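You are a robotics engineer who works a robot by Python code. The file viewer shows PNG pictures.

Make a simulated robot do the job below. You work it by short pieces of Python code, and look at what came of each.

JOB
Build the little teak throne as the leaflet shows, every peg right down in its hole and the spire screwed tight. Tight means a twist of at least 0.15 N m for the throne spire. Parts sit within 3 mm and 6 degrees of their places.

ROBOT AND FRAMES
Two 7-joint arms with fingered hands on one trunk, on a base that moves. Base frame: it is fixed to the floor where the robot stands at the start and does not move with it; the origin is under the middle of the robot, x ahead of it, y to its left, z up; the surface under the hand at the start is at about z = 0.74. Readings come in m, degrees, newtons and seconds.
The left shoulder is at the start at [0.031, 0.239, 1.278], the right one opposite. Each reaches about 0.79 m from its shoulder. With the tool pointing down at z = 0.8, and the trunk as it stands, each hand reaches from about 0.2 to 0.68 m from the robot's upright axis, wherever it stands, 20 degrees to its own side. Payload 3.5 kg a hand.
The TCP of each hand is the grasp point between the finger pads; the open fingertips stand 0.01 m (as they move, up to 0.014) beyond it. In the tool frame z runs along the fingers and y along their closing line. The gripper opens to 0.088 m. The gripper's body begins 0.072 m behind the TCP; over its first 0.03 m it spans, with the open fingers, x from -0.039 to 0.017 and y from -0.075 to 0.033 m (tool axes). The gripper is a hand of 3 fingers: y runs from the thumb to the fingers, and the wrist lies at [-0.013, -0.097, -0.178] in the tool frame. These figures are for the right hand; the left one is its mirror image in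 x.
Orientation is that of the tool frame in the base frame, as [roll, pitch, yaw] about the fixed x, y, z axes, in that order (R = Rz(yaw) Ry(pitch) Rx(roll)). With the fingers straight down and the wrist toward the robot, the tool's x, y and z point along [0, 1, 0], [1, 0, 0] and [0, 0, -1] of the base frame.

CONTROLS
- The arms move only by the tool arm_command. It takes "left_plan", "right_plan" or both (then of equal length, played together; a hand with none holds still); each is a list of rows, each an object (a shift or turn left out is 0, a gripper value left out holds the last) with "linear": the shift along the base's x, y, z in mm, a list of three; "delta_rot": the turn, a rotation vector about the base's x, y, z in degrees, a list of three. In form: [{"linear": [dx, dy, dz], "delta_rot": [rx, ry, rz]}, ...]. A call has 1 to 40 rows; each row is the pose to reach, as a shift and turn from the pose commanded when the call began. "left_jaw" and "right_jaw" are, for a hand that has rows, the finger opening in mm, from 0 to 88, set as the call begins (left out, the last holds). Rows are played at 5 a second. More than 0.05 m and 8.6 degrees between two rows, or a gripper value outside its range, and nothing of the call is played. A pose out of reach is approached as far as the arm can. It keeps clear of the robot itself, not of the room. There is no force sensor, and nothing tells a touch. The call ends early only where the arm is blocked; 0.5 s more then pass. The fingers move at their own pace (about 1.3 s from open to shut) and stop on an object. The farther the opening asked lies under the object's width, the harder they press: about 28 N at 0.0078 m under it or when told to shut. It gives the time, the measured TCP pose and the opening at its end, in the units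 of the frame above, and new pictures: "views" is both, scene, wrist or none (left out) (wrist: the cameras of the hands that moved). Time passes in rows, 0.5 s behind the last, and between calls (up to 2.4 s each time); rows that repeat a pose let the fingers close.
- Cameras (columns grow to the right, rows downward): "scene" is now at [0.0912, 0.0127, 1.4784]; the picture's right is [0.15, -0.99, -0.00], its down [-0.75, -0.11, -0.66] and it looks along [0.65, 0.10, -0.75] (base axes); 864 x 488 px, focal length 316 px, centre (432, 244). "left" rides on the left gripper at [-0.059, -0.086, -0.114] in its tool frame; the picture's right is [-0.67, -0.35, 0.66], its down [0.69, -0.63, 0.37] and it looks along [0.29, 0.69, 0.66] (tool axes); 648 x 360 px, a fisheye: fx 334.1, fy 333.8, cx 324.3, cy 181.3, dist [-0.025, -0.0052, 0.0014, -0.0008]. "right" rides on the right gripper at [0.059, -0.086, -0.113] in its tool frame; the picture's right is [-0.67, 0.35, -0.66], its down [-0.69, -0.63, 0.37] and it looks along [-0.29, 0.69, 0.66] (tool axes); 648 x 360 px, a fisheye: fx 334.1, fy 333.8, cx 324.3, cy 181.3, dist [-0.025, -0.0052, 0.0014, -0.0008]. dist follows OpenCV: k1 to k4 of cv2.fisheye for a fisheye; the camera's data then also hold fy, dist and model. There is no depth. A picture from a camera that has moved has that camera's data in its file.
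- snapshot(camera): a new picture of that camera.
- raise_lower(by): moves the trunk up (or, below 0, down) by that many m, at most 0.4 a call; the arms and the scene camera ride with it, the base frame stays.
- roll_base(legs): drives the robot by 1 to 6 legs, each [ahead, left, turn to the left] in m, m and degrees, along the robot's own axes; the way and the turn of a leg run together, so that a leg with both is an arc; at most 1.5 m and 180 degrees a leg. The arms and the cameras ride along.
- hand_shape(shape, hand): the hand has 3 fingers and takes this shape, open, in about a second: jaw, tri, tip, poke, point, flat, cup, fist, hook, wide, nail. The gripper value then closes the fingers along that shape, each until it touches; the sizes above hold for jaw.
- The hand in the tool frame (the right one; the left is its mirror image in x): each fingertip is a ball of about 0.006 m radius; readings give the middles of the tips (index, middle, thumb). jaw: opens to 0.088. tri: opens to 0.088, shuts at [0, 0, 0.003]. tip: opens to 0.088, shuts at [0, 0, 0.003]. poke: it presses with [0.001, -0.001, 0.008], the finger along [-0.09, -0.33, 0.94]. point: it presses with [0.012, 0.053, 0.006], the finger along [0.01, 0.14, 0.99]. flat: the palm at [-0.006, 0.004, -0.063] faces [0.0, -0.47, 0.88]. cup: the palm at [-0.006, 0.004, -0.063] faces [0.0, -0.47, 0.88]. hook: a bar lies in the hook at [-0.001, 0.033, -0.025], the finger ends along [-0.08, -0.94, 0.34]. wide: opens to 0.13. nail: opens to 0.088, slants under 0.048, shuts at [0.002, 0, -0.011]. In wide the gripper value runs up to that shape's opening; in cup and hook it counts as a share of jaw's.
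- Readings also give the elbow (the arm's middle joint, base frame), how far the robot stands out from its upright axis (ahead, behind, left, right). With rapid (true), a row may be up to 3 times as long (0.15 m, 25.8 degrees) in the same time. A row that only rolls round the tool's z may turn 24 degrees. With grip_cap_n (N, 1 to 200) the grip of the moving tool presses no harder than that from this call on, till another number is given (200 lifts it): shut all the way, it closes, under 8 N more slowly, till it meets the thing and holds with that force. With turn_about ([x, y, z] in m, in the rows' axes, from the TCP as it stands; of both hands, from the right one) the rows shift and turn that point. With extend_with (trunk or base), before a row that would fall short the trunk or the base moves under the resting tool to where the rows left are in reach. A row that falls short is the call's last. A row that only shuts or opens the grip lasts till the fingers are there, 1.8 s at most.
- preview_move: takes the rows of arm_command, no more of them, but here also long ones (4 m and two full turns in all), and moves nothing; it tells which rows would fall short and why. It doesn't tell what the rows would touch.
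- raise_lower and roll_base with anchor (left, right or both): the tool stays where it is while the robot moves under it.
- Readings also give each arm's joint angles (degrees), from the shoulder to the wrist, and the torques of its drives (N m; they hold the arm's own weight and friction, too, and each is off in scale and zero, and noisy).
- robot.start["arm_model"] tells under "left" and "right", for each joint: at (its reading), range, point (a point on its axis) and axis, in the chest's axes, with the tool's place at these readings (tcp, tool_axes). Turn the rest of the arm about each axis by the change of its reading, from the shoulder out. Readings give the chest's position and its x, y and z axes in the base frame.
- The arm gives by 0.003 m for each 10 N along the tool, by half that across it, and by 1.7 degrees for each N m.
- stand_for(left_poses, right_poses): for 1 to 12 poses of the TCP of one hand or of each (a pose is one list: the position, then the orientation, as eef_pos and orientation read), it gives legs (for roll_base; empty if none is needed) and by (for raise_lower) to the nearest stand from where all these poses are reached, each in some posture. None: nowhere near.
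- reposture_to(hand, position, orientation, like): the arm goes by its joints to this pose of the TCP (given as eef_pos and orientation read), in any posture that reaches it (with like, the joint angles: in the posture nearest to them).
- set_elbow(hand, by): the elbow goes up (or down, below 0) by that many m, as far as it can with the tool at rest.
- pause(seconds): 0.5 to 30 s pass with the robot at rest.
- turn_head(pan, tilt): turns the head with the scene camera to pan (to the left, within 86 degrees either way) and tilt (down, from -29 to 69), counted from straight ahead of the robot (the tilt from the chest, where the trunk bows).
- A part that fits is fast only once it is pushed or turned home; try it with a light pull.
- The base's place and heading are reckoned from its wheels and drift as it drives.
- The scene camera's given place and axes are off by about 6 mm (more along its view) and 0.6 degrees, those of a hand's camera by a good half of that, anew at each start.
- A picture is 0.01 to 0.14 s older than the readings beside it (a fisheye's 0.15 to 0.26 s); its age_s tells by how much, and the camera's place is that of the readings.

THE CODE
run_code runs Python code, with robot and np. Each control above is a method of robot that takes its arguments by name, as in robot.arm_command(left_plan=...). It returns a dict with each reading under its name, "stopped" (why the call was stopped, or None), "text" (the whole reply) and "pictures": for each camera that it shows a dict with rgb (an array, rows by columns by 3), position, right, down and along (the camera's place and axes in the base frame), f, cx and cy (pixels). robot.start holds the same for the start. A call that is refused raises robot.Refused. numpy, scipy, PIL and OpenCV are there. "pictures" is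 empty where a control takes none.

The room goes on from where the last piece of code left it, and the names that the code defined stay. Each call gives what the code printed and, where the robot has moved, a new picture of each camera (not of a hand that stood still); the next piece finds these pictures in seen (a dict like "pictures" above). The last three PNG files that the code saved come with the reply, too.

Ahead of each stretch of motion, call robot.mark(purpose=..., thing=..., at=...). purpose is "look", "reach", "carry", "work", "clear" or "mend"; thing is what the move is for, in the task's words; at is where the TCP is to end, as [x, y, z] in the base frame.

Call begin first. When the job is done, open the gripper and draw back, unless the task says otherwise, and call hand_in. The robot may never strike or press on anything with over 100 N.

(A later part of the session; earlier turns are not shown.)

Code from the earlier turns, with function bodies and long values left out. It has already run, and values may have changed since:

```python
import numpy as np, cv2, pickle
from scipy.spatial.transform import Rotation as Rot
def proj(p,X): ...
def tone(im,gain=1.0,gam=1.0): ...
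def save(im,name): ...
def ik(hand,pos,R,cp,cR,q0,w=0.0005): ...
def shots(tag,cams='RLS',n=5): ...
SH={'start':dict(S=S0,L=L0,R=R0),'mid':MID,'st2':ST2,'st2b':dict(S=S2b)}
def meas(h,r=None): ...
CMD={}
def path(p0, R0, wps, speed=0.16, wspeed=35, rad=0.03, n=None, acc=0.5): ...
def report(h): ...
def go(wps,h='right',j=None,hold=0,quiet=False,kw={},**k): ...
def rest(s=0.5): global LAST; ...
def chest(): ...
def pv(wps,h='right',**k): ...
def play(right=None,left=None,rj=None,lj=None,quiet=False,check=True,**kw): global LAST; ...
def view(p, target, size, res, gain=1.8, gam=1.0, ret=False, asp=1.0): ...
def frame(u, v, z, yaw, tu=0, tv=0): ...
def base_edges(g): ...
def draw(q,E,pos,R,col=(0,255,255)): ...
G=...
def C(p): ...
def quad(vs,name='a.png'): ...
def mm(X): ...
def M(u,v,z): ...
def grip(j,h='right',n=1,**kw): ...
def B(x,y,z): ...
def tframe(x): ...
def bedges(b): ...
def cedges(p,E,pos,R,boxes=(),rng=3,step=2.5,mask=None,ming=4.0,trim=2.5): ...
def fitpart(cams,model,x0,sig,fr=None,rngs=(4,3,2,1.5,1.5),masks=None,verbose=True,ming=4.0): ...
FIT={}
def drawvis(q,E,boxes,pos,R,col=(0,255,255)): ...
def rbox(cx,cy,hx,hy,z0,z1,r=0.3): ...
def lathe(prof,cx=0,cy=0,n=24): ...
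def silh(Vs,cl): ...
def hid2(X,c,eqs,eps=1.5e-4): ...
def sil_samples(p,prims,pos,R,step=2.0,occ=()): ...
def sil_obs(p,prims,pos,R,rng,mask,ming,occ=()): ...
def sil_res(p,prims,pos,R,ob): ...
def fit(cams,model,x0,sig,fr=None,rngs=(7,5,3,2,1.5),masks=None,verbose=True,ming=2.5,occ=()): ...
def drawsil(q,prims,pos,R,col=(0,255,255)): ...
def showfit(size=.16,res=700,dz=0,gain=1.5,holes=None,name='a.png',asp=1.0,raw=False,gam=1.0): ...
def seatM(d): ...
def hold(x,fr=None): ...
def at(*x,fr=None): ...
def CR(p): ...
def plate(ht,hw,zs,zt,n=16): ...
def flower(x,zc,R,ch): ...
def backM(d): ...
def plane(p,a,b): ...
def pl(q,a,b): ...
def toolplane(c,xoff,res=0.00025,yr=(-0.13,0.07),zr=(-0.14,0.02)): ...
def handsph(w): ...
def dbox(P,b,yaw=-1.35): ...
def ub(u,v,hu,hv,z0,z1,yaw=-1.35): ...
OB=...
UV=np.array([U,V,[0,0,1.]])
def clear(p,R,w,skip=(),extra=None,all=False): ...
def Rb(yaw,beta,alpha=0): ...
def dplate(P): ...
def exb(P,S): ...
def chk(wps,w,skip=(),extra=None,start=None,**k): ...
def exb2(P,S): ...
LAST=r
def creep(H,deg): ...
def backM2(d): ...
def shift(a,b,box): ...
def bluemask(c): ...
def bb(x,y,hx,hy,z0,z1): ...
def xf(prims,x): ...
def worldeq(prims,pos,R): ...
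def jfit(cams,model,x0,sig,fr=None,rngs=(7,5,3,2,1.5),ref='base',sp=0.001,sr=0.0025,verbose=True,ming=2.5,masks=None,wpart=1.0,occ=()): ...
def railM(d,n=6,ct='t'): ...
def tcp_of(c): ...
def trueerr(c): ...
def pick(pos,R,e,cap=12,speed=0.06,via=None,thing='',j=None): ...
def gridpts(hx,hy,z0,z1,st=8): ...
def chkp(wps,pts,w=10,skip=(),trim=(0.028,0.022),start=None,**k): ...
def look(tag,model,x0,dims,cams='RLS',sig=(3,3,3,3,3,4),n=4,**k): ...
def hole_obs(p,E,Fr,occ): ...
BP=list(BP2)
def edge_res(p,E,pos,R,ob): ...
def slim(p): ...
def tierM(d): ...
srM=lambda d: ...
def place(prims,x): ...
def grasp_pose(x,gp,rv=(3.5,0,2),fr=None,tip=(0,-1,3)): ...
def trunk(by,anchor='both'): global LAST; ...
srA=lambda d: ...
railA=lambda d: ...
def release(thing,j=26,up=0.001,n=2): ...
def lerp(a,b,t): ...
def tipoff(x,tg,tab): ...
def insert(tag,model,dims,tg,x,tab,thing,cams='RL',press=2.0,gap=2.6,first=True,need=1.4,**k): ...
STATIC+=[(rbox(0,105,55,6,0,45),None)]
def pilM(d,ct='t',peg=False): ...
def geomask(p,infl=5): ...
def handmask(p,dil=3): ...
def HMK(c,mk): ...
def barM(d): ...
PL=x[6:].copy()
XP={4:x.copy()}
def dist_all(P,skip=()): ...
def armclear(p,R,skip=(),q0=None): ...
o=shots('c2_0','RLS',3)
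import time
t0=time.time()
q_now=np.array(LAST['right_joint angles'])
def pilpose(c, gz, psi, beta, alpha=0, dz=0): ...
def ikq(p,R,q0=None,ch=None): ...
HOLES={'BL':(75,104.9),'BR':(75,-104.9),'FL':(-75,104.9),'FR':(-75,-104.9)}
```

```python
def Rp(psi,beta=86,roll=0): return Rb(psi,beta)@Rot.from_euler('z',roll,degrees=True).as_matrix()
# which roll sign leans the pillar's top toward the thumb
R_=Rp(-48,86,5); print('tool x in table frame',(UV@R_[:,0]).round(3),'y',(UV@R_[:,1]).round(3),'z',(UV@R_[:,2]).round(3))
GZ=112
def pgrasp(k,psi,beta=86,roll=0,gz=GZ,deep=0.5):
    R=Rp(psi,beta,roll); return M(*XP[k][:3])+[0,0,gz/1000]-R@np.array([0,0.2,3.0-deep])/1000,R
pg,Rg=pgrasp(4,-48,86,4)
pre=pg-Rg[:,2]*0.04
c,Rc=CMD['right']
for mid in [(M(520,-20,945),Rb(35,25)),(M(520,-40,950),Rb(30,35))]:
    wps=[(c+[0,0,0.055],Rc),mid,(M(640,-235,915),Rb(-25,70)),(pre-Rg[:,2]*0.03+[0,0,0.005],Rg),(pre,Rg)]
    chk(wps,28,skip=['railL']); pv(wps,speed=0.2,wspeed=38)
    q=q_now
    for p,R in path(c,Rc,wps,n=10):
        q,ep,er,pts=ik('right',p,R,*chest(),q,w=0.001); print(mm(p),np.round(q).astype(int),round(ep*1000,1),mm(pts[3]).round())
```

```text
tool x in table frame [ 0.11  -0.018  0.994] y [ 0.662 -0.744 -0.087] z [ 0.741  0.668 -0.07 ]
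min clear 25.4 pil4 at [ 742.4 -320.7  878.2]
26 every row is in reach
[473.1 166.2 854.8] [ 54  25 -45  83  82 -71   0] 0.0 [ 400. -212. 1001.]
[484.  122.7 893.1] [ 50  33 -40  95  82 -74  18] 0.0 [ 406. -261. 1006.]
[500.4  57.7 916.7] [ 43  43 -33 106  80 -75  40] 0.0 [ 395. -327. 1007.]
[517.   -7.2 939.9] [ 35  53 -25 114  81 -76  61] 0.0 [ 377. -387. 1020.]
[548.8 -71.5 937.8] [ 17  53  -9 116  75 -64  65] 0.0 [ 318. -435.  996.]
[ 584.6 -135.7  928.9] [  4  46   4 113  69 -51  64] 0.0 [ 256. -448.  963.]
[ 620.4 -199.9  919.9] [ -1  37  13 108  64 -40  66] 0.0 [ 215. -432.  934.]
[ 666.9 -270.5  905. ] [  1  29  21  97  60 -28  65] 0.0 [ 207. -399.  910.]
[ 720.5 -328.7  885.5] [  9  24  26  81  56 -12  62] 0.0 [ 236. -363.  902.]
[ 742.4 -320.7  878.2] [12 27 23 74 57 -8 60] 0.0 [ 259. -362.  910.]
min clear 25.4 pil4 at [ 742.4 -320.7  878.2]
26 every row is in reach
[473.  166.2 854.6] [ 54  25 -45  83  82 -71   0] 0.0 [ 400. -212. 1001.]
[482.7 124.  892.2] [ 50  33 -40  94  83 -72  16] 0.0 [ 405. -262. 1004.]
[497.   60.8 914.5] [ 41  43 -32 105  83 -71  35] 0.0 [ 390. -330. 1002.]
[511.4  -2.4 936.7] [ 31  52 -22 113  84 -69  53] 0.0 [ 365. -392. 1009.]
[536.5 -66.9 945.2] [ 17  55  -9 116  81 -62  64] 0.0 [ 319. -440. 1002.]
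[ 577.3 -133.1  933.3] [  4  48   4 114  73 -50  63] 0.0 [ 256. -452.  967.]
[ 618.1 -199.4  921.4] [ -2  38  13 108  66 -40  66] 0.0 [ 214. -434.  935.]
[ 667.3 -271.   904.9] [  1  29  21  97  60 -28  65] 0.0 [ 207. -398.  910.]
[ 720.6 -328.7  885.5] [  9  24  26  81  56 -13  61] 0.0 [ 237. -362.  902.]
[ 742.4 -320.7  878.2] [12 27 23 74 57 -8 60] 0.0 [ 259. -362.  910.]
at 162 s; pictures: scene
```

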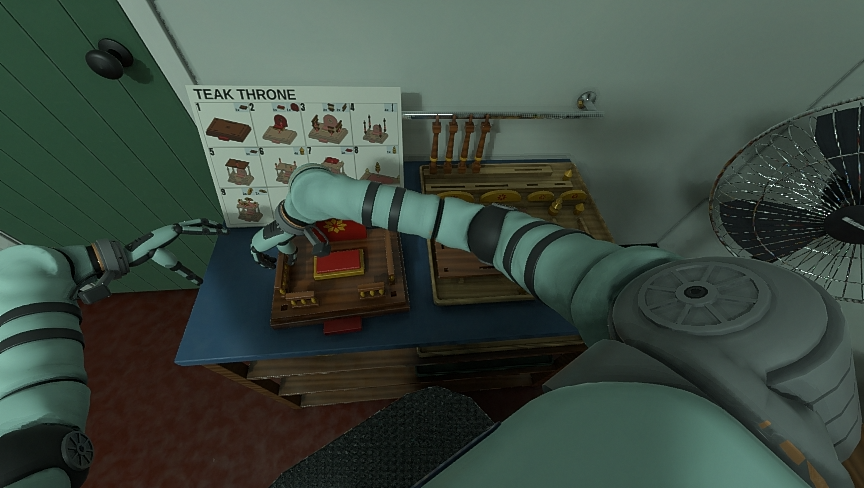

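```python
pg,Rg=pgrasp(4,-48,86,-3)
pre=pg-Rg[:,2]*0.035
c,Rc=CMD['right']
wps=[(c+[0,0,0.055],Rc),(M(520,-20,940),Rb(35,25)),(M(640,-240,912),Rb(-25,70)),(pre-Rg[:,2]*0.03+[0,0,0.008],Rg),(pre,Rg)]
chk(wps,30,skip=['railL'])
robot.mark(purpose="reach",thing="pillar",at=pg.tolist())
go(wps,j=30,speed=0.2,wspeed=38)
rest(); o=shots('p4_pre','RLS',4); report('right')
save(np.hstack([tone(o['L']['rgb'],1.4),tone(o['R']['rgb'],1.4)]),'b.png')
```

```text
min clear 21.8 pil4 at [ 746.1 -317.4  877.8]
right at [ 747.2 -317.1  879.5] err uvz [1.1 0.3 1.7] rot [-0.2  0.3  0.2] w 0.03 q [12, 32, 14, 71, 55, 3, 59] elb [ 0.264 -0.384  0.925]
right at [ 747.1 -317.1  879.3] err uvz [1.  0.3 1.5] rot [-0.2  0.3  0.2] w 0.03 q [12, 32, 14, 71, 55, 3, 59] elb [ 0.264 -0.384  0.925]
at 169 s; pictures: scene, right, b.png
```

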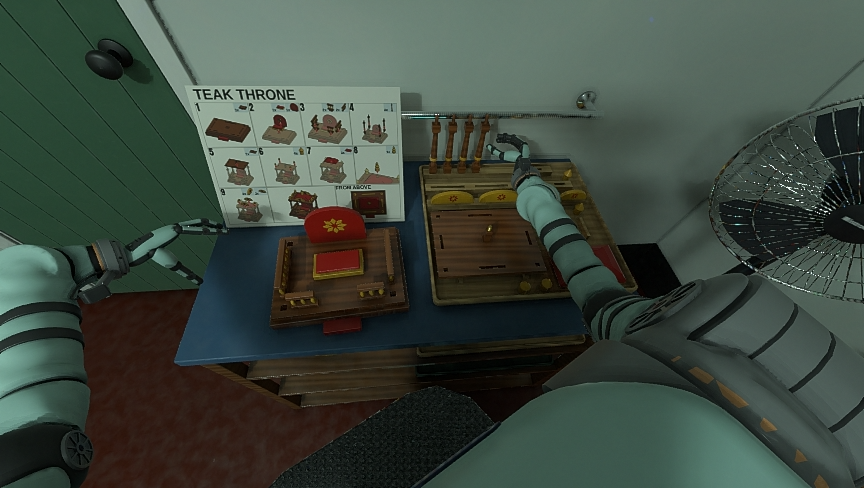

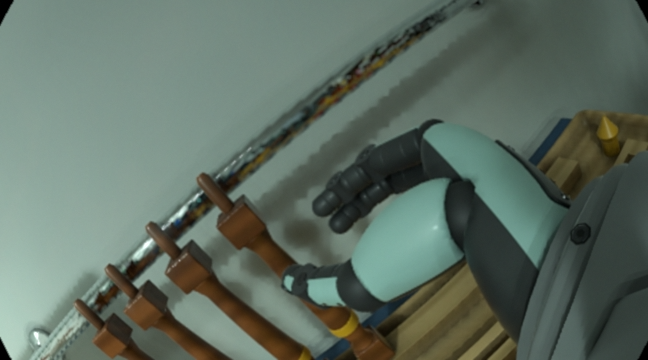

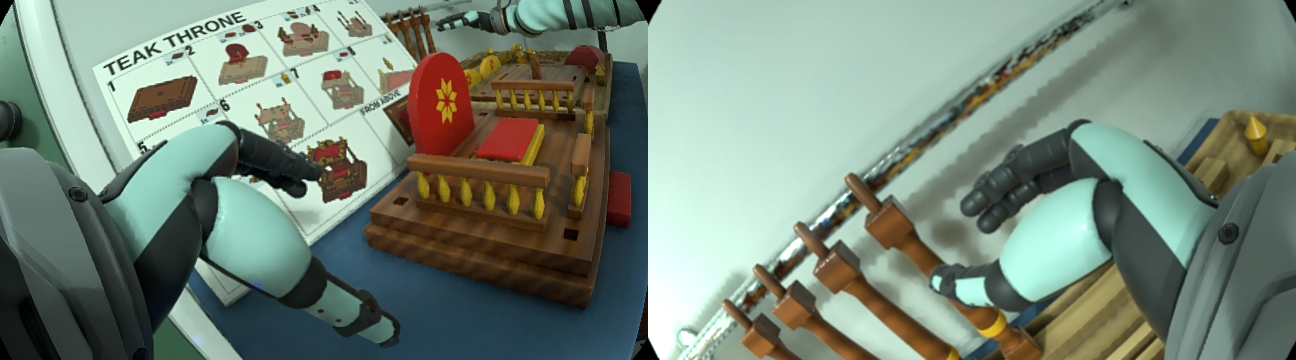

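```python
cR_=C(o['R']); cS=C(o['S']); cL_=C(o['L'])
x=fit([cR_],pilM,XP[4],[3,3,3,3,0.3,0.3]+[0]*12,fr=tframe,rngs=(9,6,4,3,2))
showfit(size=.2,res=700,dz=95,gain=1.5,raw=False,asp=1.2)
print((x-XP[4])[:6].round(2))
x3=fit([cR_],pilM,XP[3],[3,3,3,3,0.3,0.3]+[0]*12,fr=tframe,rngs=(9,6,4,3,2)); print((x3-XP[3])[:6].round(2))
v=view(cR_,M(774,-292,885),0.11,800,gain=1.6); save(v,'b.png')
```

```text
fit [774.23, -292.05, 763.52, -1.55, 0.04, 0.19, 9.72, 22.12, 42.09, 49.18, 9.65, 9.0, 5.77, 130.46, 147.75, 9.63, 3.73, 171.71] 
 sd [0.3, 0.14, 0.13, 0.7, 0.07, 0.2, 0.0, 0.0, 0.0, 0.0, 0.0, 0.0, 0.0, 0.0, 0.0, 0.0, 0.0, 0.0] [(153, 0.19)]
[ 0.17  0.46  0.29 -0.54  0.11  0.07]
fit [775.0, -252.57, 763.51, -2.17, -0.05, 0.18, 9.72, 22.12, 42.09, 49.18, 9.65, 9.0, 5.77, 130.46, 147.75, 9.63, 3.73, 171.71] 
 sd [0.93, 0.4, 0.15, 1.02, 0.13, 0.25, 0.0, 0.0, 0.0, 0.0, 0.0, 0.0, 0.0, 0.0, 0.0, 0.0, 0.0, 0.0] [(182, 0.14)]
[-0.03  0.08  0.36 -1.13  0.03  0.04]
at 169 s; pictures: a.png, b.png
```

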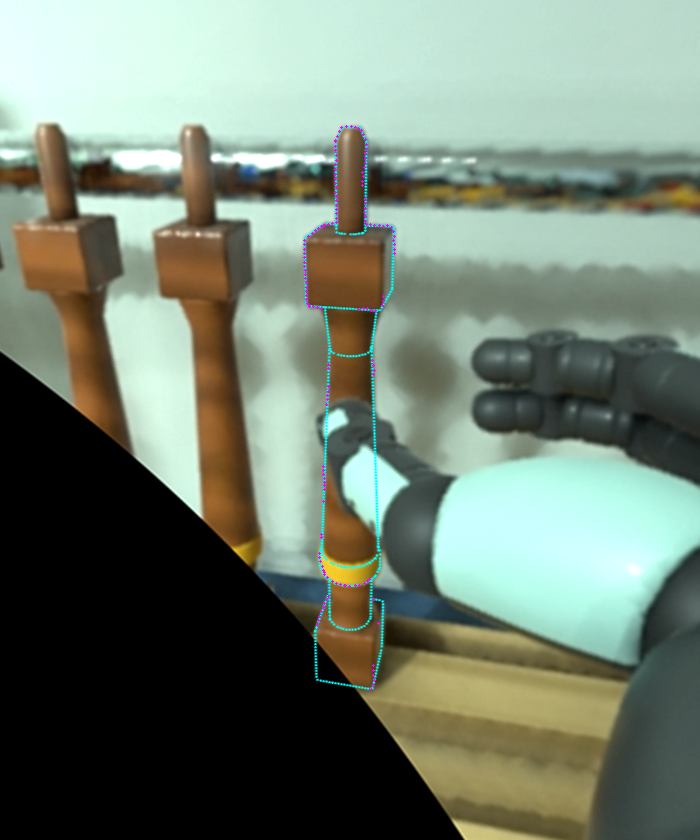

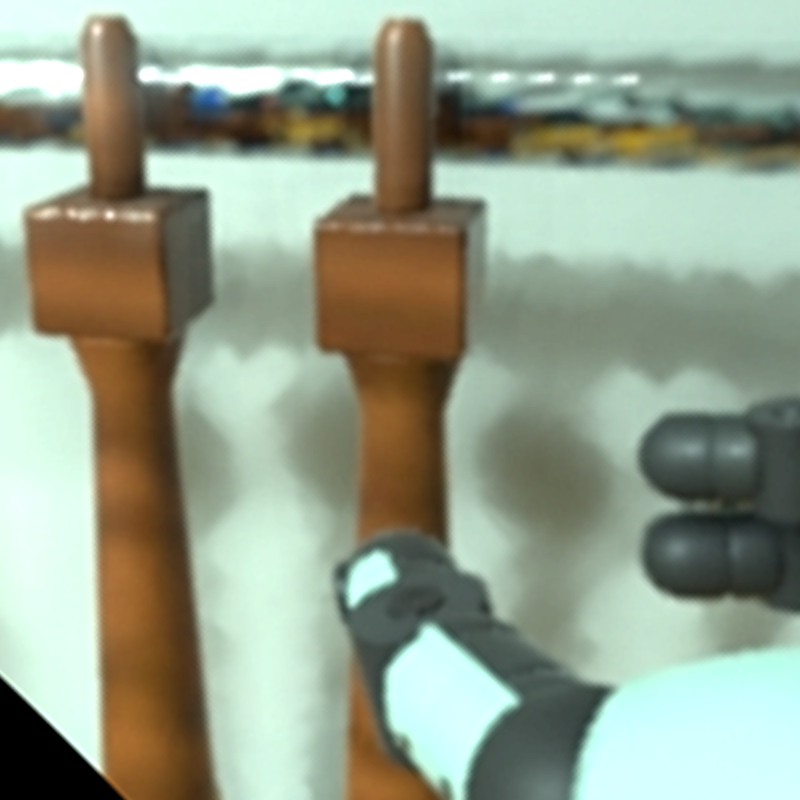

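```python
XP[4]=np.r_[(XP[4][:3]+x[:3])/2,-1.4,0,0,PL]
e=meas('right')[0]-CMD['right'][0]
pg,Rg=pgrasp(4,-48,86,-3,deep=0.2)
robot.mark(purpose="reach",thing="pillar",at=pg.tolist())
go([(pg-e,Rg)],speed=0.06)
grip(8,grip_cap_n=200); print(LAST['right_fingertips'])
rest(); o=shots('p4_g','RLS',4); report('right'); print(LAST['right_fingertips'])
cR_=C(o['R']); cS=C(o['S']); cL_=C(o['L'])
x=fit([cR_],pilM,XP[4],[.5,.5,1,3,2,2]+[0]*12,fr=tframe,rngs=(9,6,4,3,2))
showfit(size=.2,res=700,dz=95,gain=1.5,raw=False,asp=1.2); hold(x,tframe)
```

```text
right at [ 773.2 -294.8  876. ] err uvz [ 2.2 -0.5  1.9] rot [-0.1  0.3  0.1] w 0.03 q [18, 33, 11, 64, 54, 6, 58] elb [ 0.291 -0.365  0.93 ]
right at [ 773.2 -295.   875.8] err uvz [ 2.2 -0.7  1.7] rot [-0.2  0.3  0.2] w 0.0104 q [18, 32, 11, 64, 54, 6, 58] elb [ 0.29  -0.367  0.931]
[[0.0044, 0.0092, 0.0033], [-0.0094, 0.0123, 0.0031], [0.001, -0.0088, 0.001]]
right at [ 773.1 -294.9  875.8] err uvz [ 2.1 -0.6  1.7] rot [-0.2  0.3  0.2] w 0.0112 q [18, 32, 11, 64, 54, 6, 58] elb [ 0.29  -0.367  0.931]
[[0.0052, 0.0097, 0.0033], [-0.0094, 0.0123, 0.0031], [0.0016, -0.0102, 0.0018]]
fit [773.94, -292.4, 762.74, 2.86, 0.27, 0.14, 9.72, 22.12, 42.09, 49.18, 9.65, 9.0, 5.77, 130.46, 147.75, 9.63, 3.73, 171.71] 
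 sd [0.21, 0.09, 0.09, 0.4, 0.04, 0.2, 0.0, 0.0, 0.0, 0.0, 0.0, 0.0, 0.0, 0.0, 0.0, 0.0, 0.0, 0.0] [(189, 0.18)]
part in tool [-110.7   -5.2   11.2] [ 40.1 -78.4 -38.1]
at 173 s; pictures: scene, right, a.png
```

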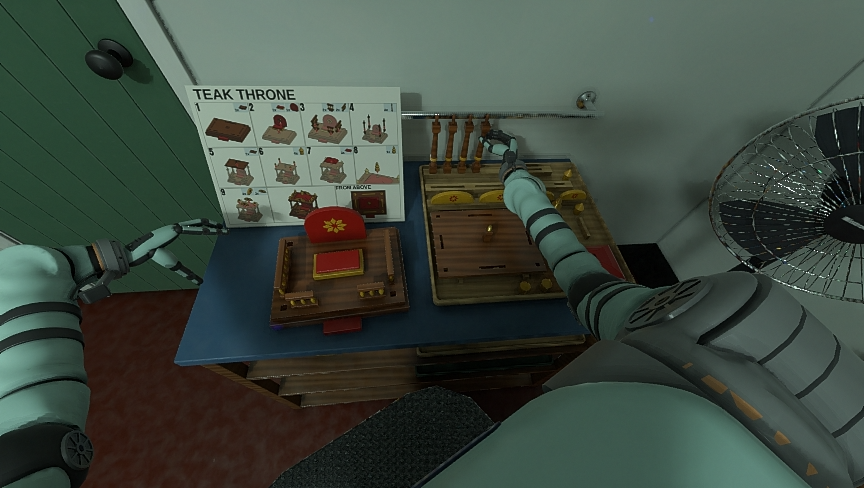

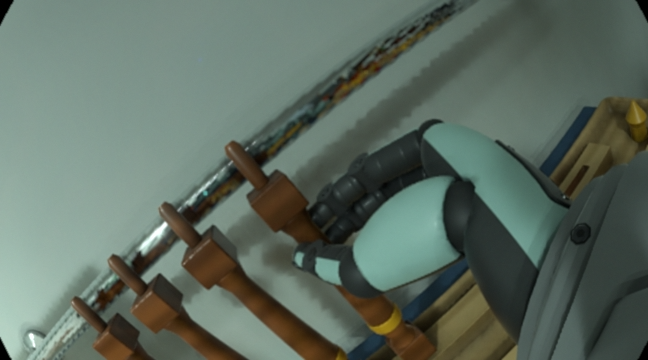

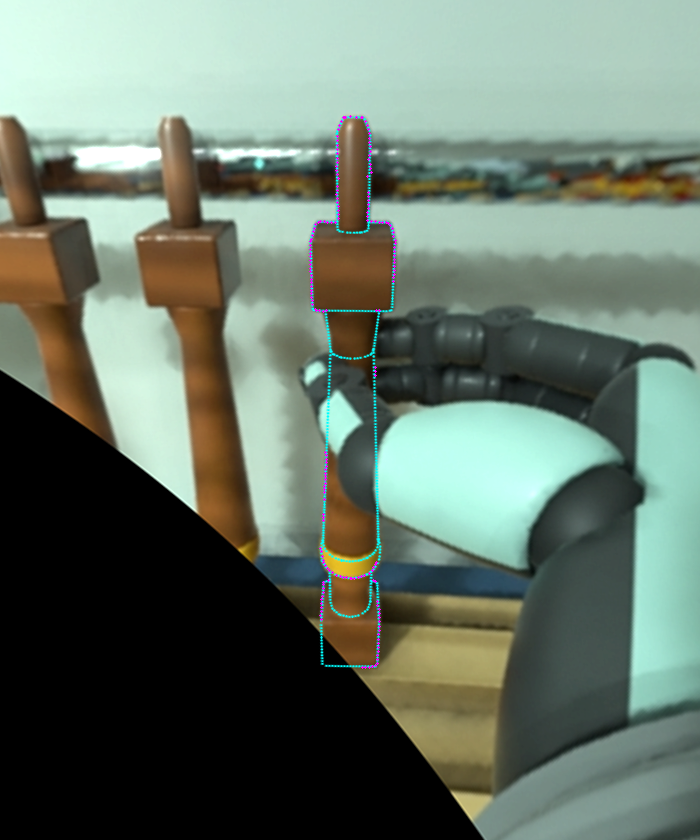

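```python
for t in SH:
    try:
        r=SH[t]['R']['rd']; 
        if r['right_gripper_width']<0.02: print(t,r['right_gripper_width'],r.get('right_fingertips'))
    except Exception as ex: pass
v=view(cR_,M(774,-292,877),0.06,800,gain=2.2,ret=True); 
p_,R_=meas('right')
for t in LAST['right_fingertips']:
    X=p_+R_@np.array(t); q=proj(v,X); cv2.circle(v['rgb'],(int(q[0]),int(q[1])),int(v['f']*0.006/np.linalg.norm(X-v['position'])),(255,255,0),1)
drawsil(v,pilM(PL),*tframe(x))
save(v['rgb'],'b.png')
```

```text
back_up 0.0028 [[0.0047, 0.005, 0.003], [-0.0121, 0.0055, 0.0031], [-0.001, -0.0115, 0.002]]
back_up2 0.0027 [[0.0043, 0.005, 0.0032], [-0.012, 0.0049, 0.002], [-0.0013, -0.0115, 0.0021]]
back_h 0.0027 [[0.0038, 0.004, 0.0038], [-0.012, 0.0049, 0.002], [-0.0017, -0.011, 0.0014]]
back_i 0.0027 [[0.0038, 0.004, 0.0038], [-0.0126, 0.005, 0.0028], [-0.0017, -0.011, 0.0014]]
back_i2 0.0027 [[0.005, 0.0044, 0.0026], [-0.0083, 0.0062, 0.0043], [-0.0017, -0.011, 0.0014]]
back_i3 0.0032 [[0.005, 0.0044, 0.0026], [-0.0083, 0.0062, 0.0043], [-0.0015, -0.0099, 0.0006]]
back_i4 0.002 [[0.005, 0.0044, 0.0026], [-0.0124, 0.0054, 0.0032], [0.0014, -0.0111, 0.0019]]
lr2_g 0.0092 [[0.0058, 0.0072, 0.0025], [-0.0087, 0.0078, 0.0025], [0.0006, -0.0112, 0.0021]]
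lr2_h 0.0094 [[0.0058, 0.0072, 0.0025], [-0.0087, 0.0078, 0.0025], [0.0006, -0.0112, 0.0021]]
lr2_h2 0.0094 [[0.0058, 0.0072, 0.0025], [-0.0087, 0.0078, 0.0025], [0.0006, -0.0112, 0.0021]]
lr2_i 0.0098 [[0.0047, 0.0085, 0.0019], [-0.0087, 0.0078, 0.0025], [-0.0002, -0.0127, 0.0017]]
lr2_h3 0.0097 [[0.004, 0.0077, 0.0031], [-0.0102, 0.0068, 0.0019], [0.0004, -0.0123, 0.0014]]
lr2_h4 0.0087 [[0.004, 0.0077, 0.0031], [-0.0092, 0.0067, 0.0036], [0.0004, -0.0123, 0.0014]]
lr2_i2 0.0086 [[0.004, 0.0077, 0.0031], [-0.0092, 0.0067, 0.0036], [-0.0002, -0.012, 0.0024]]
lr2_i3 0.0086 [[0.004, 0.0077, 0.0031], [-0.0092, 0.0067, 0.0036], [-0.0002, -0.012, 0.0024]]
lr2_d 0.0087 [[0.004, 0.0077, 0.0031], [-0.0092, 0.0067, 0.0036], [-0.0002, -0.012, 0.0024]]
sr1_h 0.0056 [[0.0068, 0.0078, 0.0031], [-0.0088, 0.0083, 0.0046], [-0.0008, -0.011, 0.0033]]
sr1_h2 0.0056 [[0.0055, 0.0086, 0.0027], [-0.0088, 0.0083, 0.0046], [-0.0008, -0.011, 0.0033]]
sr1_i 0.0056 [[0.0055, 0.0086, 0.0027], [-0.0088, 0.0083, 0.0046], [0.002, -0.012, 0.0028]]
sr1_i2 0.0056 [[0.0055, 0.0086, 0.0027], [-0.0088, 0.0083, 0.0046], [-0.0001, -0.0123, 0.0032]]
sr1_d 0.0056 [[0.0055, 0.0086, 0.0027], [-0.0094, 0.0082, 0.0032], [-0.0001, -0.0123, 0.0032]]
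sr2_h 0.0059 [[0.0053, 0.0103, 0.0035], [-0.0086, 0.0092, 0.0045], [-0.0011, -0.0093, 0.0031]]
sr2_h2 0.006 [[0.0065, 0.0104, 0.0036], [-0.0086, 0.0092, 0.0045], [-0.0011, -0.0093, 0.0031]]
sr2_i 0.0066 [[0.0065, 0.0104, 0.0036], [-0.0086, 0.0092, 0.0045], [0.0008, -0.0089, 0.0016]]
sr2_d 0.0068 [[0.0049, 0.0098, 0.0028], [-0.0092, 0.0113, 0.0042], [-0.0001, -0.0089, 0.0018]]
lr1_h 0.0072 [[0.0058, 0.0102, 0.0028], [-0.0086, 0.0115, 0.0024], [-0.0002, -0.0087, 0.0028]]
lr1_h2 0.0068 [[0.0058, 0.0102, 0.0028], [-0.0094, 0.0103, 0.0028], [0.0007, -0.0089, 0.0029]]
lr1_w 0.0068 [[0.0058, 0.0102, 0.0028], [-0.0094, 0.0103, 0.0028], [0.0007, -0.0089, 0.0029]]
lr1_h3 0.0068 [[0.0058, 0.0102, 0.0028], [-0.0094, 0.0103, 0.0028], [0.0007, -0.0089, 0.0029]]
lr1_i 0.0068 [[0.0058, 0.0102, 0.0028], [-0.0094, 0.0103, 0.0028], [0.0007, -0.0089, 0.0029]]
lr1_d 0.008 [[0.0046, 0.0096, 0.0032], [-0.0094, 0.0103, 0.0028], [0.0004, -0.0099, 0.0019]]
c2_0 0.0126 [[0.0054, 0.0132, 0.0033], [-0.0088, 0.0136, 0.0036], [0.0002, -0.0129, 0.0026]]
p4_g 0.0112 [[0.0052, 0.0097, 0.0033], [-0.0094, 0.0123, 0.0031], [0.0016, -0.0102, 0.0018]]
at 173 s; pictures: b.png
```

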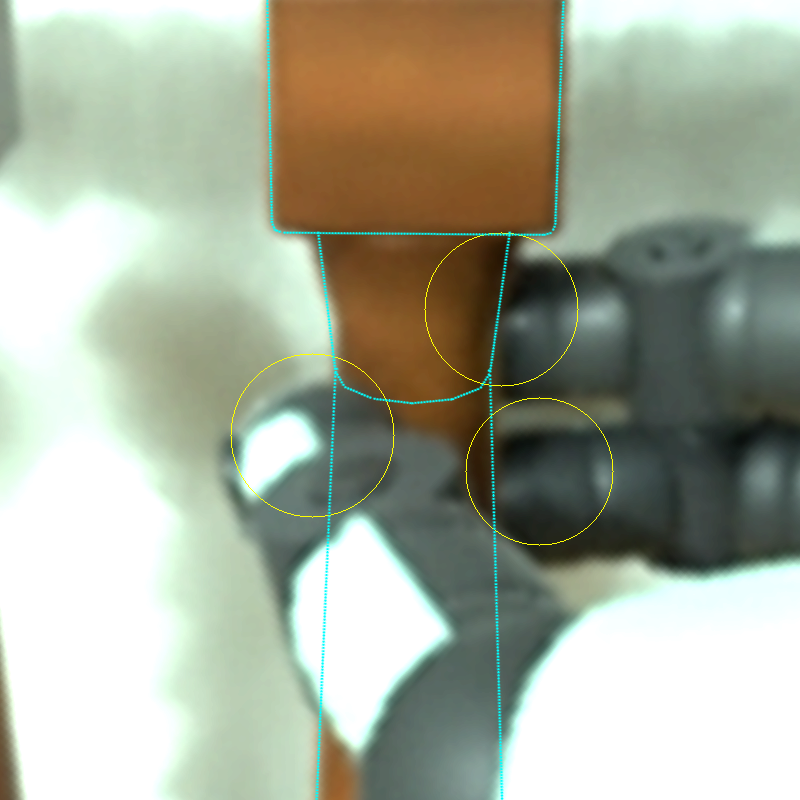

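```python
def lift_rows(x,lean=1.9,top=21):
    # lean about the peg's middle, top toward the robot
    out=[]
    for dz,l in ((1.2,.35),(3.5,.8),(7,1),(12,1),(17,1),(top,1)):
        t=-lean*l; out.append(at(x[0]+np.radians(t)*max(0,7-dz/2)-(0.6 if dz>15 else 0),x[1],x[2]+dz,x[3],x[4],x[5]+t,fr=tframe))
    return out
rw=lift_rows(x)
for p,R in rw: print(mm(p),clear(p+meas('right')[0]-CMD['right'][0],R,11,skip=['pil4','peg4'],all=True)[:2])
robot.mark(purpose="carry",thing="pillar",at=B(75,104.9,112).tolist())
play(right=rw)
rest(); o=shots('p4_up','RLS',4); print(LAST['right_fingertips'])
cR_=C(o['R']); cS=C(o['S']); cL_=C(o['L'])
x0=x.copy(); x0[2]+=21; x0[5]-=1.9
x=fit([cR_],pilM,x0,[4,4,3,4,4,4]+[0]*12,fr=tframe,rngs=(12,9,6,4,3,2))
showfit(size=.2,res=700,dz=95,gain=1.5,raw=False,asp=1.2); hold(x,tframe)
save(view(cS,M(774,-270,790),0.2,700,gain=2.2),'b.png')
```

```text
[ 769.6 -294.4  875.3] [('pil3', np.float64(16.6)), ('bar', np.float64(22.8))]
[ 767.9 -294.5  877.5] [('pil3', np.float64(16.7)), ('bar', np.float64(21.7))]
[ 767.2 -294.5  880.9] [('pil3', np.float64(16.8)), ('bar', np.float64(19.2))]
[ 767.2 -294.5  885.9] [('bar', np.float64(14.8)), ('pil3', np.float64(16.8))]
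[ 766.7 -294.5  890.9] [('bar', np.float64(10.8)), ('pil3', np.float64(16.9))]
[ 766.7 -294.5  894.9] [('bar', np.float64(7.4)), ('pil3', np.float64(16.9))]
right at [ 768.8 -295.1  895.7] err uvz [ 2.1 -0.6  0.8] rot [-0.   0.2  0.3] w 0.0116 q [17, 31, 14, 69, 54, 4, 57] elb [ 0.283 -0.365  0.925]
[[0.0049, 0.0107, 0.0028], [-0.0094, 0.0123, 0.0031], [0.0003, -0.0086, 0.0024]]
fit [776.34, -290.34, 783.88, 1.96, 0.74, -3.14, 9.72, 22.12, 42.09, 49.18, 9.65, 9.0, 5.77, 130.46, 147.75, 9.63, 3.73, 171.71] 
 sd [0.24, 0.09, 0.13, 0.44, 0.04, 0.2, 0.0, 0.0, 0.0, 0.0, 0.0, 0.0, 0.0, 0.0, 0.0, 0.0, 0.0, 0.0] [(196, 0.24)]
part in tool [-110.5   -4.7   14.8] [ 38.4 -77.6 -38.1]
at 175 s; pictures: scene, right, a.png, b.png
```

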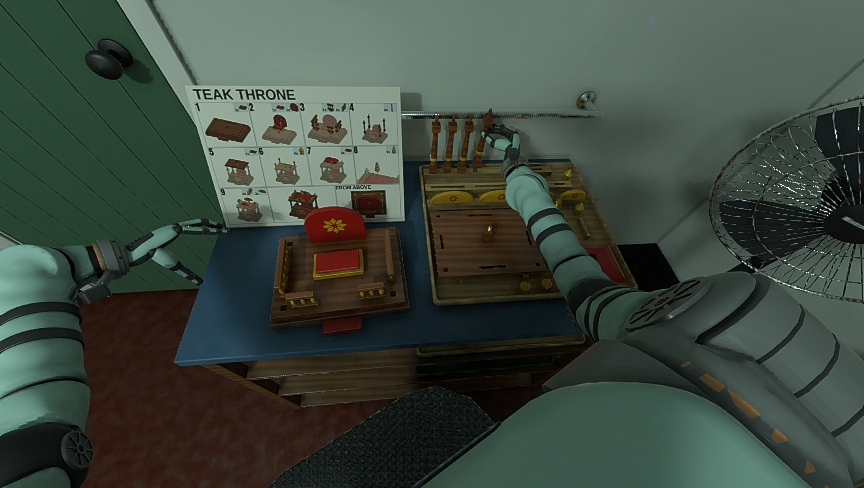

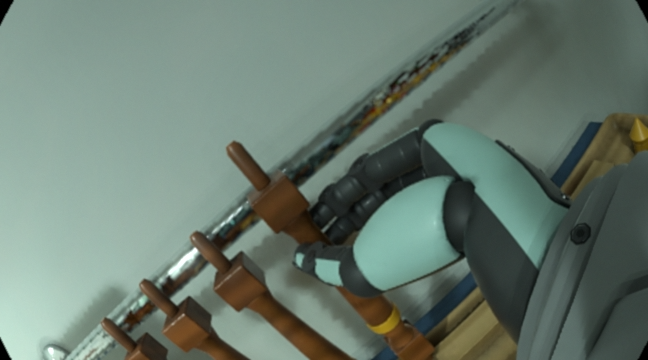

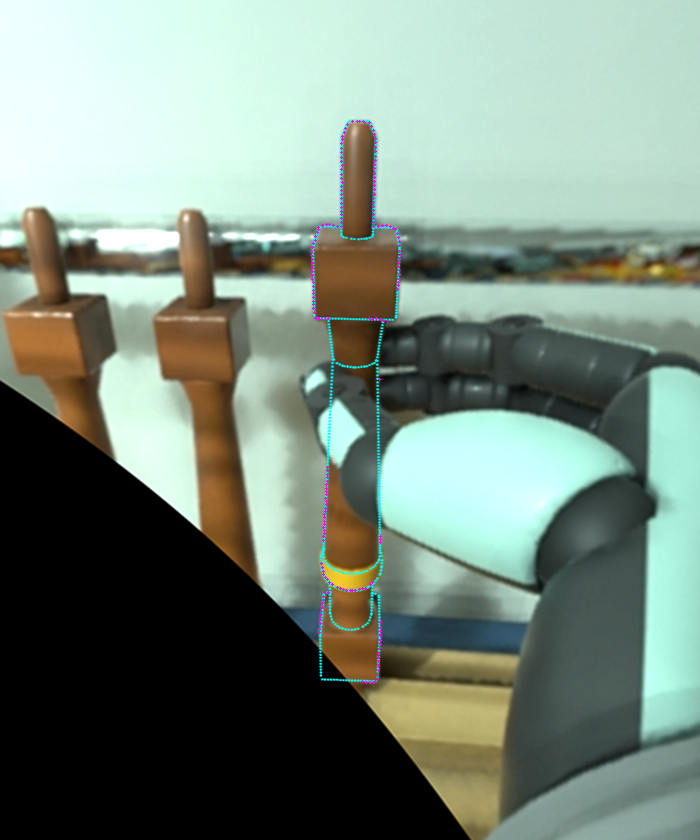

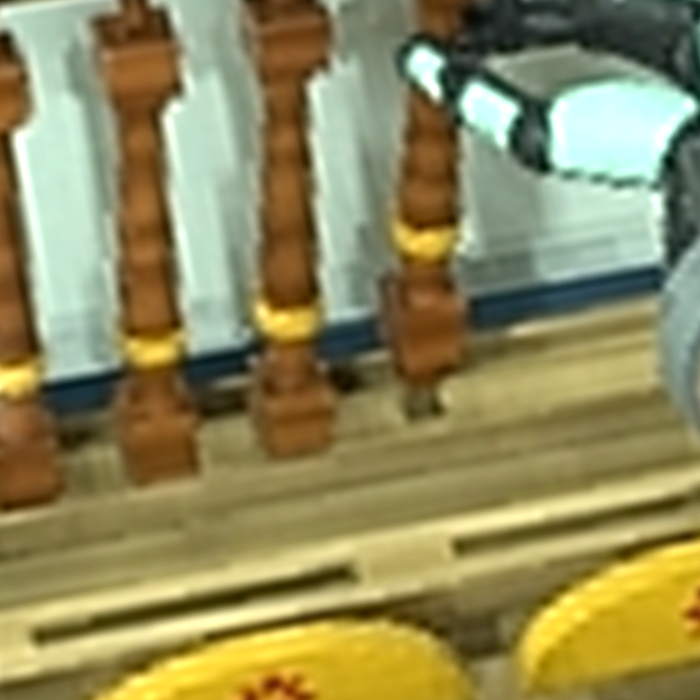

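```python
for k in('pil4','peg4'): OB.pop(k)
PP_=np.r_[gridpts(9.7,9.7,0,148,10),gridpts(4,4,-15,172,10)]
def carry_wps(x,tg,vias):
    return [at(x[0]-22,x[1],x[2]+20,x[3],0,-1,fr=tframe)]+vias+[at(*tg)]
c,Rc=CMD['right']
def Tb(u,v,z,yaw): return at(u,v,z,yaw,fr=tframe)
wps=[Tb(750,-290,808,2),Tb(690,-255,848,12),Tb(560,-120,862,48),Tb(497,40,862,76),Tb(512,150,860,90),at(75,104.9,68,90)]
chkp(wps,PP_,w=12,trim=(0.02,0.0)); pv(wps+[at(75,104.9,-2,90)],speed=0.2,wspeed=38)
q=np.array(LAST['right_joint angles'])
for p,R in path(c,Rc,wps+[at(75,104.9,0,90)],n=12):
    q,ep,er,pts=ik('right',p,R,*chest(),q,w=0.001); print(mm(p),np.round(q).astype(int),round(ep*1000,1),mm(pts[3]).round(),clear(p,R,12,all=True)[:2],armclear(p,R,q0=q)[3:])
```

```text
hand (np.float64(8.9), 'bar', array([ 763.6, -294.2,  898.7])) part (np.float64(11.6), 'railL', array([537.3, 159.5, 963.1]))
20 every row is in reach
[ 752.3 -292.2  911.4] [ 16  22  26  78  47 -11  59] 0.0 [ 268. -336.  904.] [('bar', np.float64(13.8)), ('pil3', np.float64(21.6))] (57, 'stud')
[ 709.2 -271.   944.5] [ 10  21  27  94  49 -23  66] 0.0 [ 236. -345.  894.] [('pil3', np.float64(47.4)), ('peg3', np.float64(49.0))] (87, 'fin1')
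[ 661.7 -231.7  962.2] [  3  26  21 103  59 -25  66] 0.0 [ 211. -385.  902.] [('peg3', np.float64(89.0)), ('pil3', np.float64(91.4))] (106, 'fin2')
[ 616.  -183.8  967.3] [ -2  33  13 108  77 -23  56] 0.0 [ 203. -422.  921.] [('stud', np.float64(108.3)), ('peg2', np.float64(128.5))] (113, 'stud')
[ 571.1 -135.4  972.1] [ -2  34  10 112  94 -30  44] 0.0 [ 203. -424.  922.] [('stud', np.float64(114.7)), ('fin1', np.float64(139.7))] (116, 'stud')
[541.4 -77.3 973.5] [  2  34   4 112 100 -36  41] 0.0 [ 223. -410.  919.] [('stud', np.float64(113.4)), ('back', np.float64(127.8))] (113, 'stud')
[517.8 -15.3 973.5] [  9  32  -3 109 104 -41  39] 0.0 [ 253. -382.  915.] [('back', np.float64(97.5)), ('stud', np.float64(115.6))] (115, 'fin1')
[501.9  47.6 973.2] [ 18  29  -9 102 109 -47  37] 0.0 [ 288. -341.  915.] [('back', np.float64(80.6)), ('railR', np.float64(115.7))] (111, 'fin1')
[509.6 113.1 972.1] [ 30  23 -13  87 114 -54  32] 0.0 [ 326. -279.  926.] [('back', np.float64(62.8)), ('railR', np.float64(101.9))] (99, 'back')
[538.5 160.2 959.1] [ 43  16 -12  64 123 -65  22] 0.0 [ 360. -213.  955.] [('back', np.float64(48.5)), ('railR', np.float64(91.6))] (61, 'back')
[551.1 167.5 911.1] [ 48  12  -8  45 128 -72   9] 0.0 [ 365. -181.  968.] [('back', np.float64(12.1)), ('leaflet', np.float64(56.4))] (26, 'back')
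[551.1 167.5 890.1] [ 50  10  -6  37 130 -74   4] 0.0 [ 367. -171.  974.] [('back', np.float64(0.2)), ('railR', np.float64(40.5))] (15, 'back')
at 175 s; pictures: scene
```

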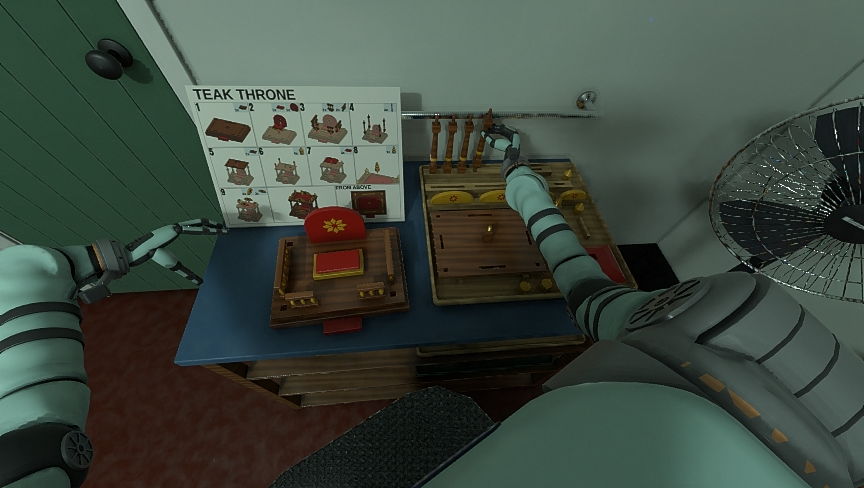

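```python
S=handsph(14)
for yw in (90,92,94,96):
    p,R=at(75,104.9,0,yw); p=p+np.array([0,0,0.001])
    P=(p*1000+S[:,:3]@R.T)@UV.T; d=dist_all(P)['back']-S[:,3]; i=np.argsort(d)[:3]
    print(yw,d[i].round(1),S[i].round(0).tolist(),ikq(p,R,q0=[50,10,-6,37,130,-74,4]))
```

```text
90 [0.6 1.4 2.3] [[-13.0, -70.0, -135.0, 36.0, 0.0], [-13.0, -73.0, -139.0, 37.0, 0.0], [-13.0, -75.0, -144.0, 39.0, 0.0]] ([50, 10, -6, 38, 130, -74, 4], np.float64(0.0), 'elb', [366.0, -171.0, 974.0], 'wr', [602.0, -29.0, 891.0])
92 [5.  5.7 6.6] [[-13.0, -70.0, -135.0, 36.0, 0.0], [-13.0, -73.0, -139.0, 37.0, 0.0], [-13.0, -75.0, -144.0, 39.0, 0.0]] ([53, 10, -6, 32, 132, -78, 3], np.float64(0.0), 'elb', [374.0, -163.0, 985.0], 'wr', [609.0, -27.0, 891.0])
94 [ 9.5 10.2 11. ] [[-13.0, -70.0, -135.0, 36.0, 0.0], [-13.0, -73.0, -139.0, 37.0, 0.0], [-13.0, -75.0, -144.0, 39.0, 0.0]] ([57, 10, -4, 24, 134, -83, 1], np.float64(0.0), 'elb', [383.0, -151.0, 1002.0], 'wr', [616.0, -25.0, 891.0])
96 [14.1 14.7 15.6] [[-13.0, -70.0, -135.0, 36.0, 0.0], [-13.0, -73.0, -139.0, 37.0, 0.0], [-13.0, -75.0, -144.0, 39.0, 0.0]] ([63, 10, -6, 11, 139, -87, -4], np.float64(1.1), 'elb', [396.0, -134.0, 1032.0], 'wr', [621.0, -23.0, 892.0])
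at 175 s; pictures: none, as the robot has not moved
```

```python
wps=[Tb(750,-290,808,2),Tb(690,-255,848,12),Tb(560,-120,864,48),Tb(500,40,866,76),Tb(520,150,866,92),at(75,104.9,80,92),at(75,104.9,66,92)]
chkp(wps,PP_,w=12,trim=(0.02,0.0))
robot.mark(purpose="carry",thing="pillar",at=at(75,104.9,0,92)[0].tolist())
go(wps,speed=0.2,wspeed=38,rad=0.025)
rest(); o=shots('p4_h','RLS',4); print(LAST['right_fingertips'])
save(np.hstack([tone(o['L']['rgb'],1.4),tone(o['R']['rgb'],1.4)]),'b.png')
x=jfit([C(o[c]) for c in 'RLS'],pilM,np.r_[75,104.9,66,92,0,0,PL],[6,6,3,5,4,4]+[0]*12,sp=0.0015,sr=0.003,rngs=(12,8,5,3,2,1.5))
showfit(size=.26,res=600,dz=60,gain=1.5,holes=(base_edges(G),*frame(*BP)),asp=1.3)
```

```text
hand (np.float64(8.9), 'bar', array([ 763.6, -294.2,  898.7])) part (np.float64(16.0), 'pil3', array([ 745.9, -289.5,  916.9]))
right at [551.7 169.8 958. ] err uvz [0.4 2.2 1.9] rot [-0.1 -0.2  0.4] w 0.0078 q [49, 16, -12, 54, 129, -71, 18] elb [ 0.375 -0.193  0.975]
[[0.0054, 0.0084, 0.0034], [-0.0093, 0.0094, 0.0028], [0.0, -0.011, 0.0014]]
fit [73.36, 106.38, 63.95, 94.61, -0.09, 3.64, 9.72, 22.12, 42.09, 49.18, 9.65, 9.0, 5.77, 130.46, 147.75, 9.63, 3.73, 171.71] 
 sd [1.69, 2.18, 0.67, 4.28, 0.76, 0.94, 0.0, 0.0, 0.0, 0.0, 0.0, 0.0, 0.0, 0.0, 0.0, 0.0, 0.0, 0.0]
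   right [-0.6  0.5 -0.1 -0.3 -0.4 -0.1] (5, 0.21) []
   left [-0.4  0.6 -0.3 -2.1 -0.8 -1.9] (9, 0.99) [(25, 0.1), (192, 0.1), (355, 0.24)]
   scene [ 0.3 -0.2 -0.2 -0.2  0.2  0.1] (14, 0.23) [(11, 0.1), (81, 0.19), (250, 0.22)]
at 179 s; pictures: scene, right, b.png, a.png
```

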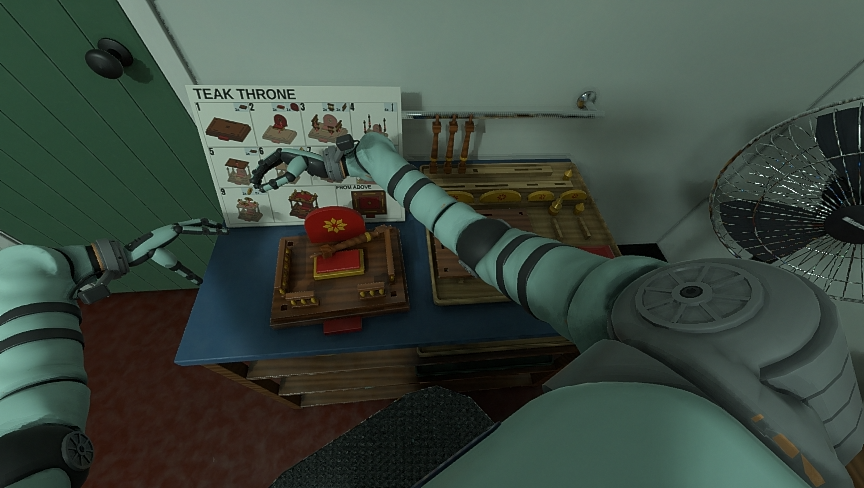

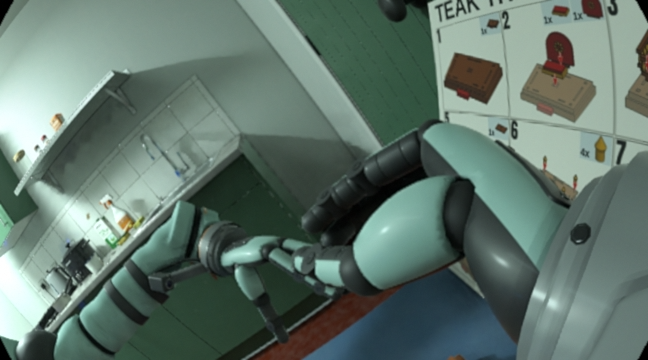

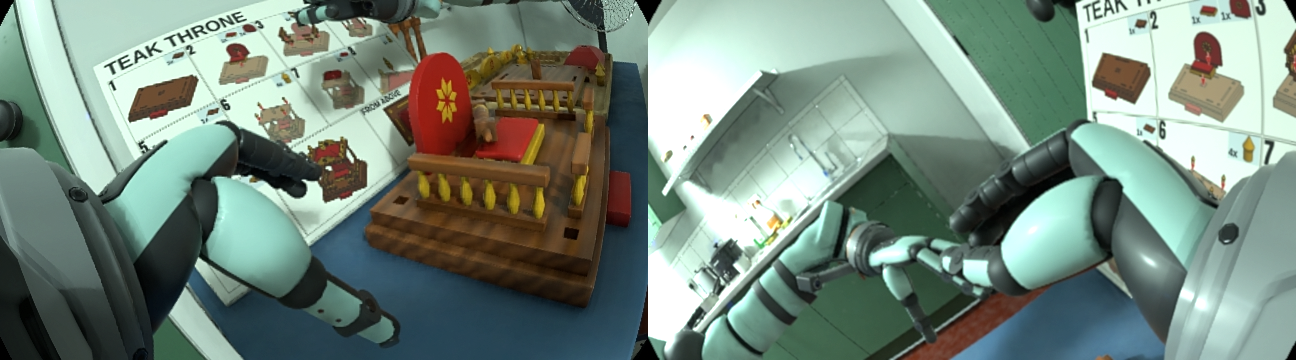

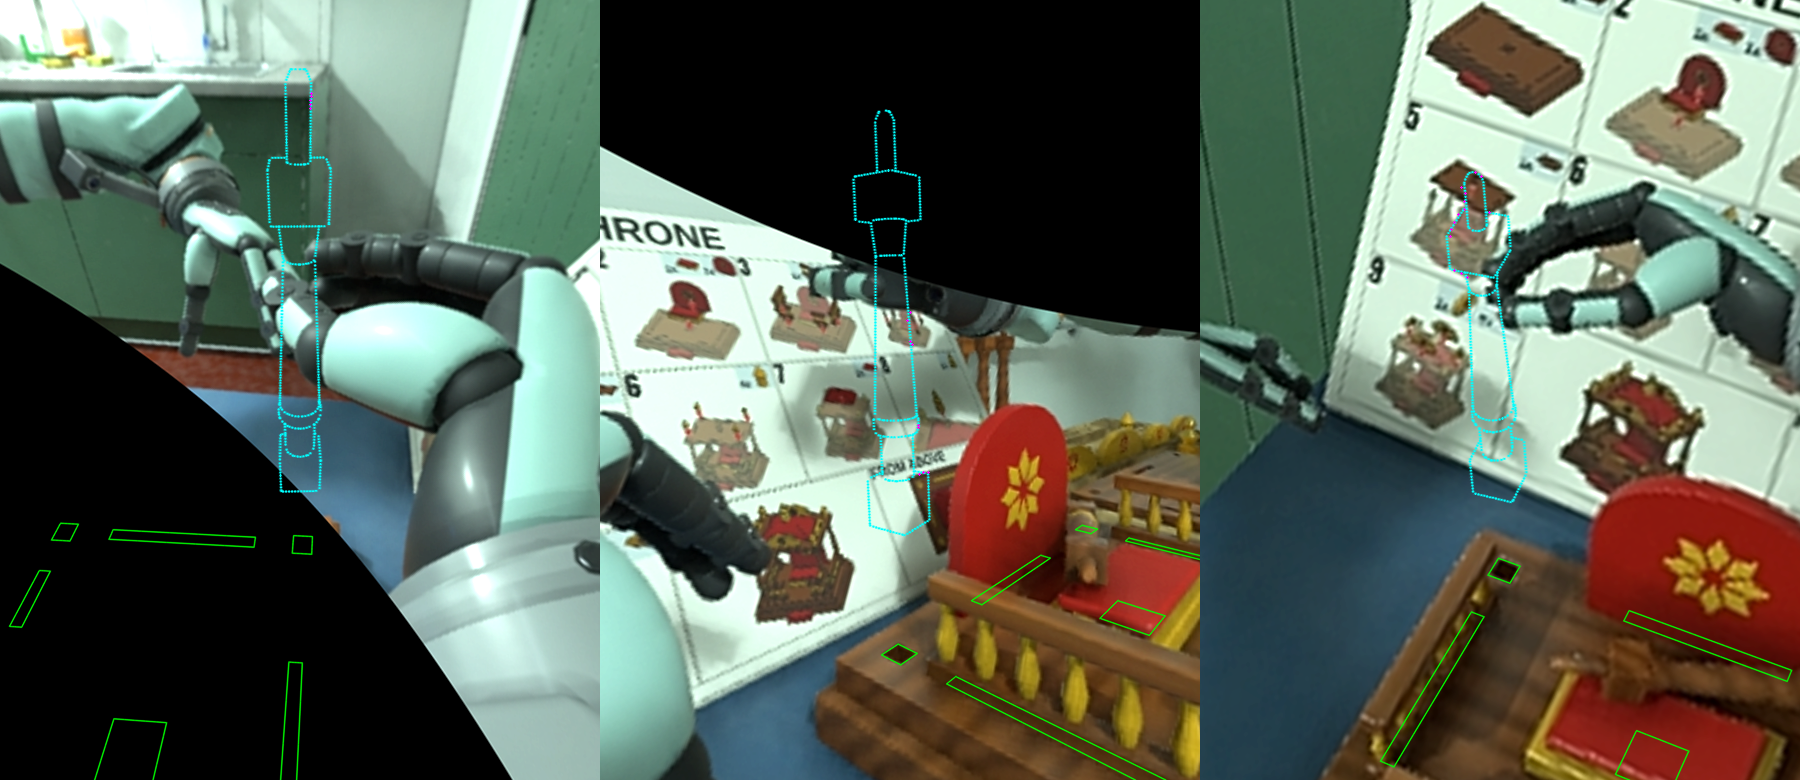

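```python
o=shots('p4_fall','RLS',8)
x_=jfit([C(o[c]) for c in 'LS'],None,np.zeros(6),[0]*6,sp=0.0015,sr=0.003,rngs=(3,2,1.5))
cL_,cS=FIT['cams']
v1=view(cS,B(30,-20,20),0.32,900,gain=2.2,ret=True); v2=view(cL_,B(30,-20,20),0.2,900,gain=2.0,ret=True)
quad([v1,v2],'a.png')
for v in (v1,v2):
    drawsil(v,STATIC,*frame(*BP)); draw(v,base_edges(G),*frame(*BP),col=(0,255,0))
quad([v1,v2],'b.png')
```

```text
left [-0.5  0.6 -0.3 -2.1 -0.6 -1.7]  [(25, 0.1), (172, 0.09), (351, 0.24)]
   scene [ 0.2 -0.  -0.   0.1  0.3 -0.3]  [(11, 0.08), (79, 0.19), (248, 0.22)]
at 179 s; pictures: a.png, b.png
```

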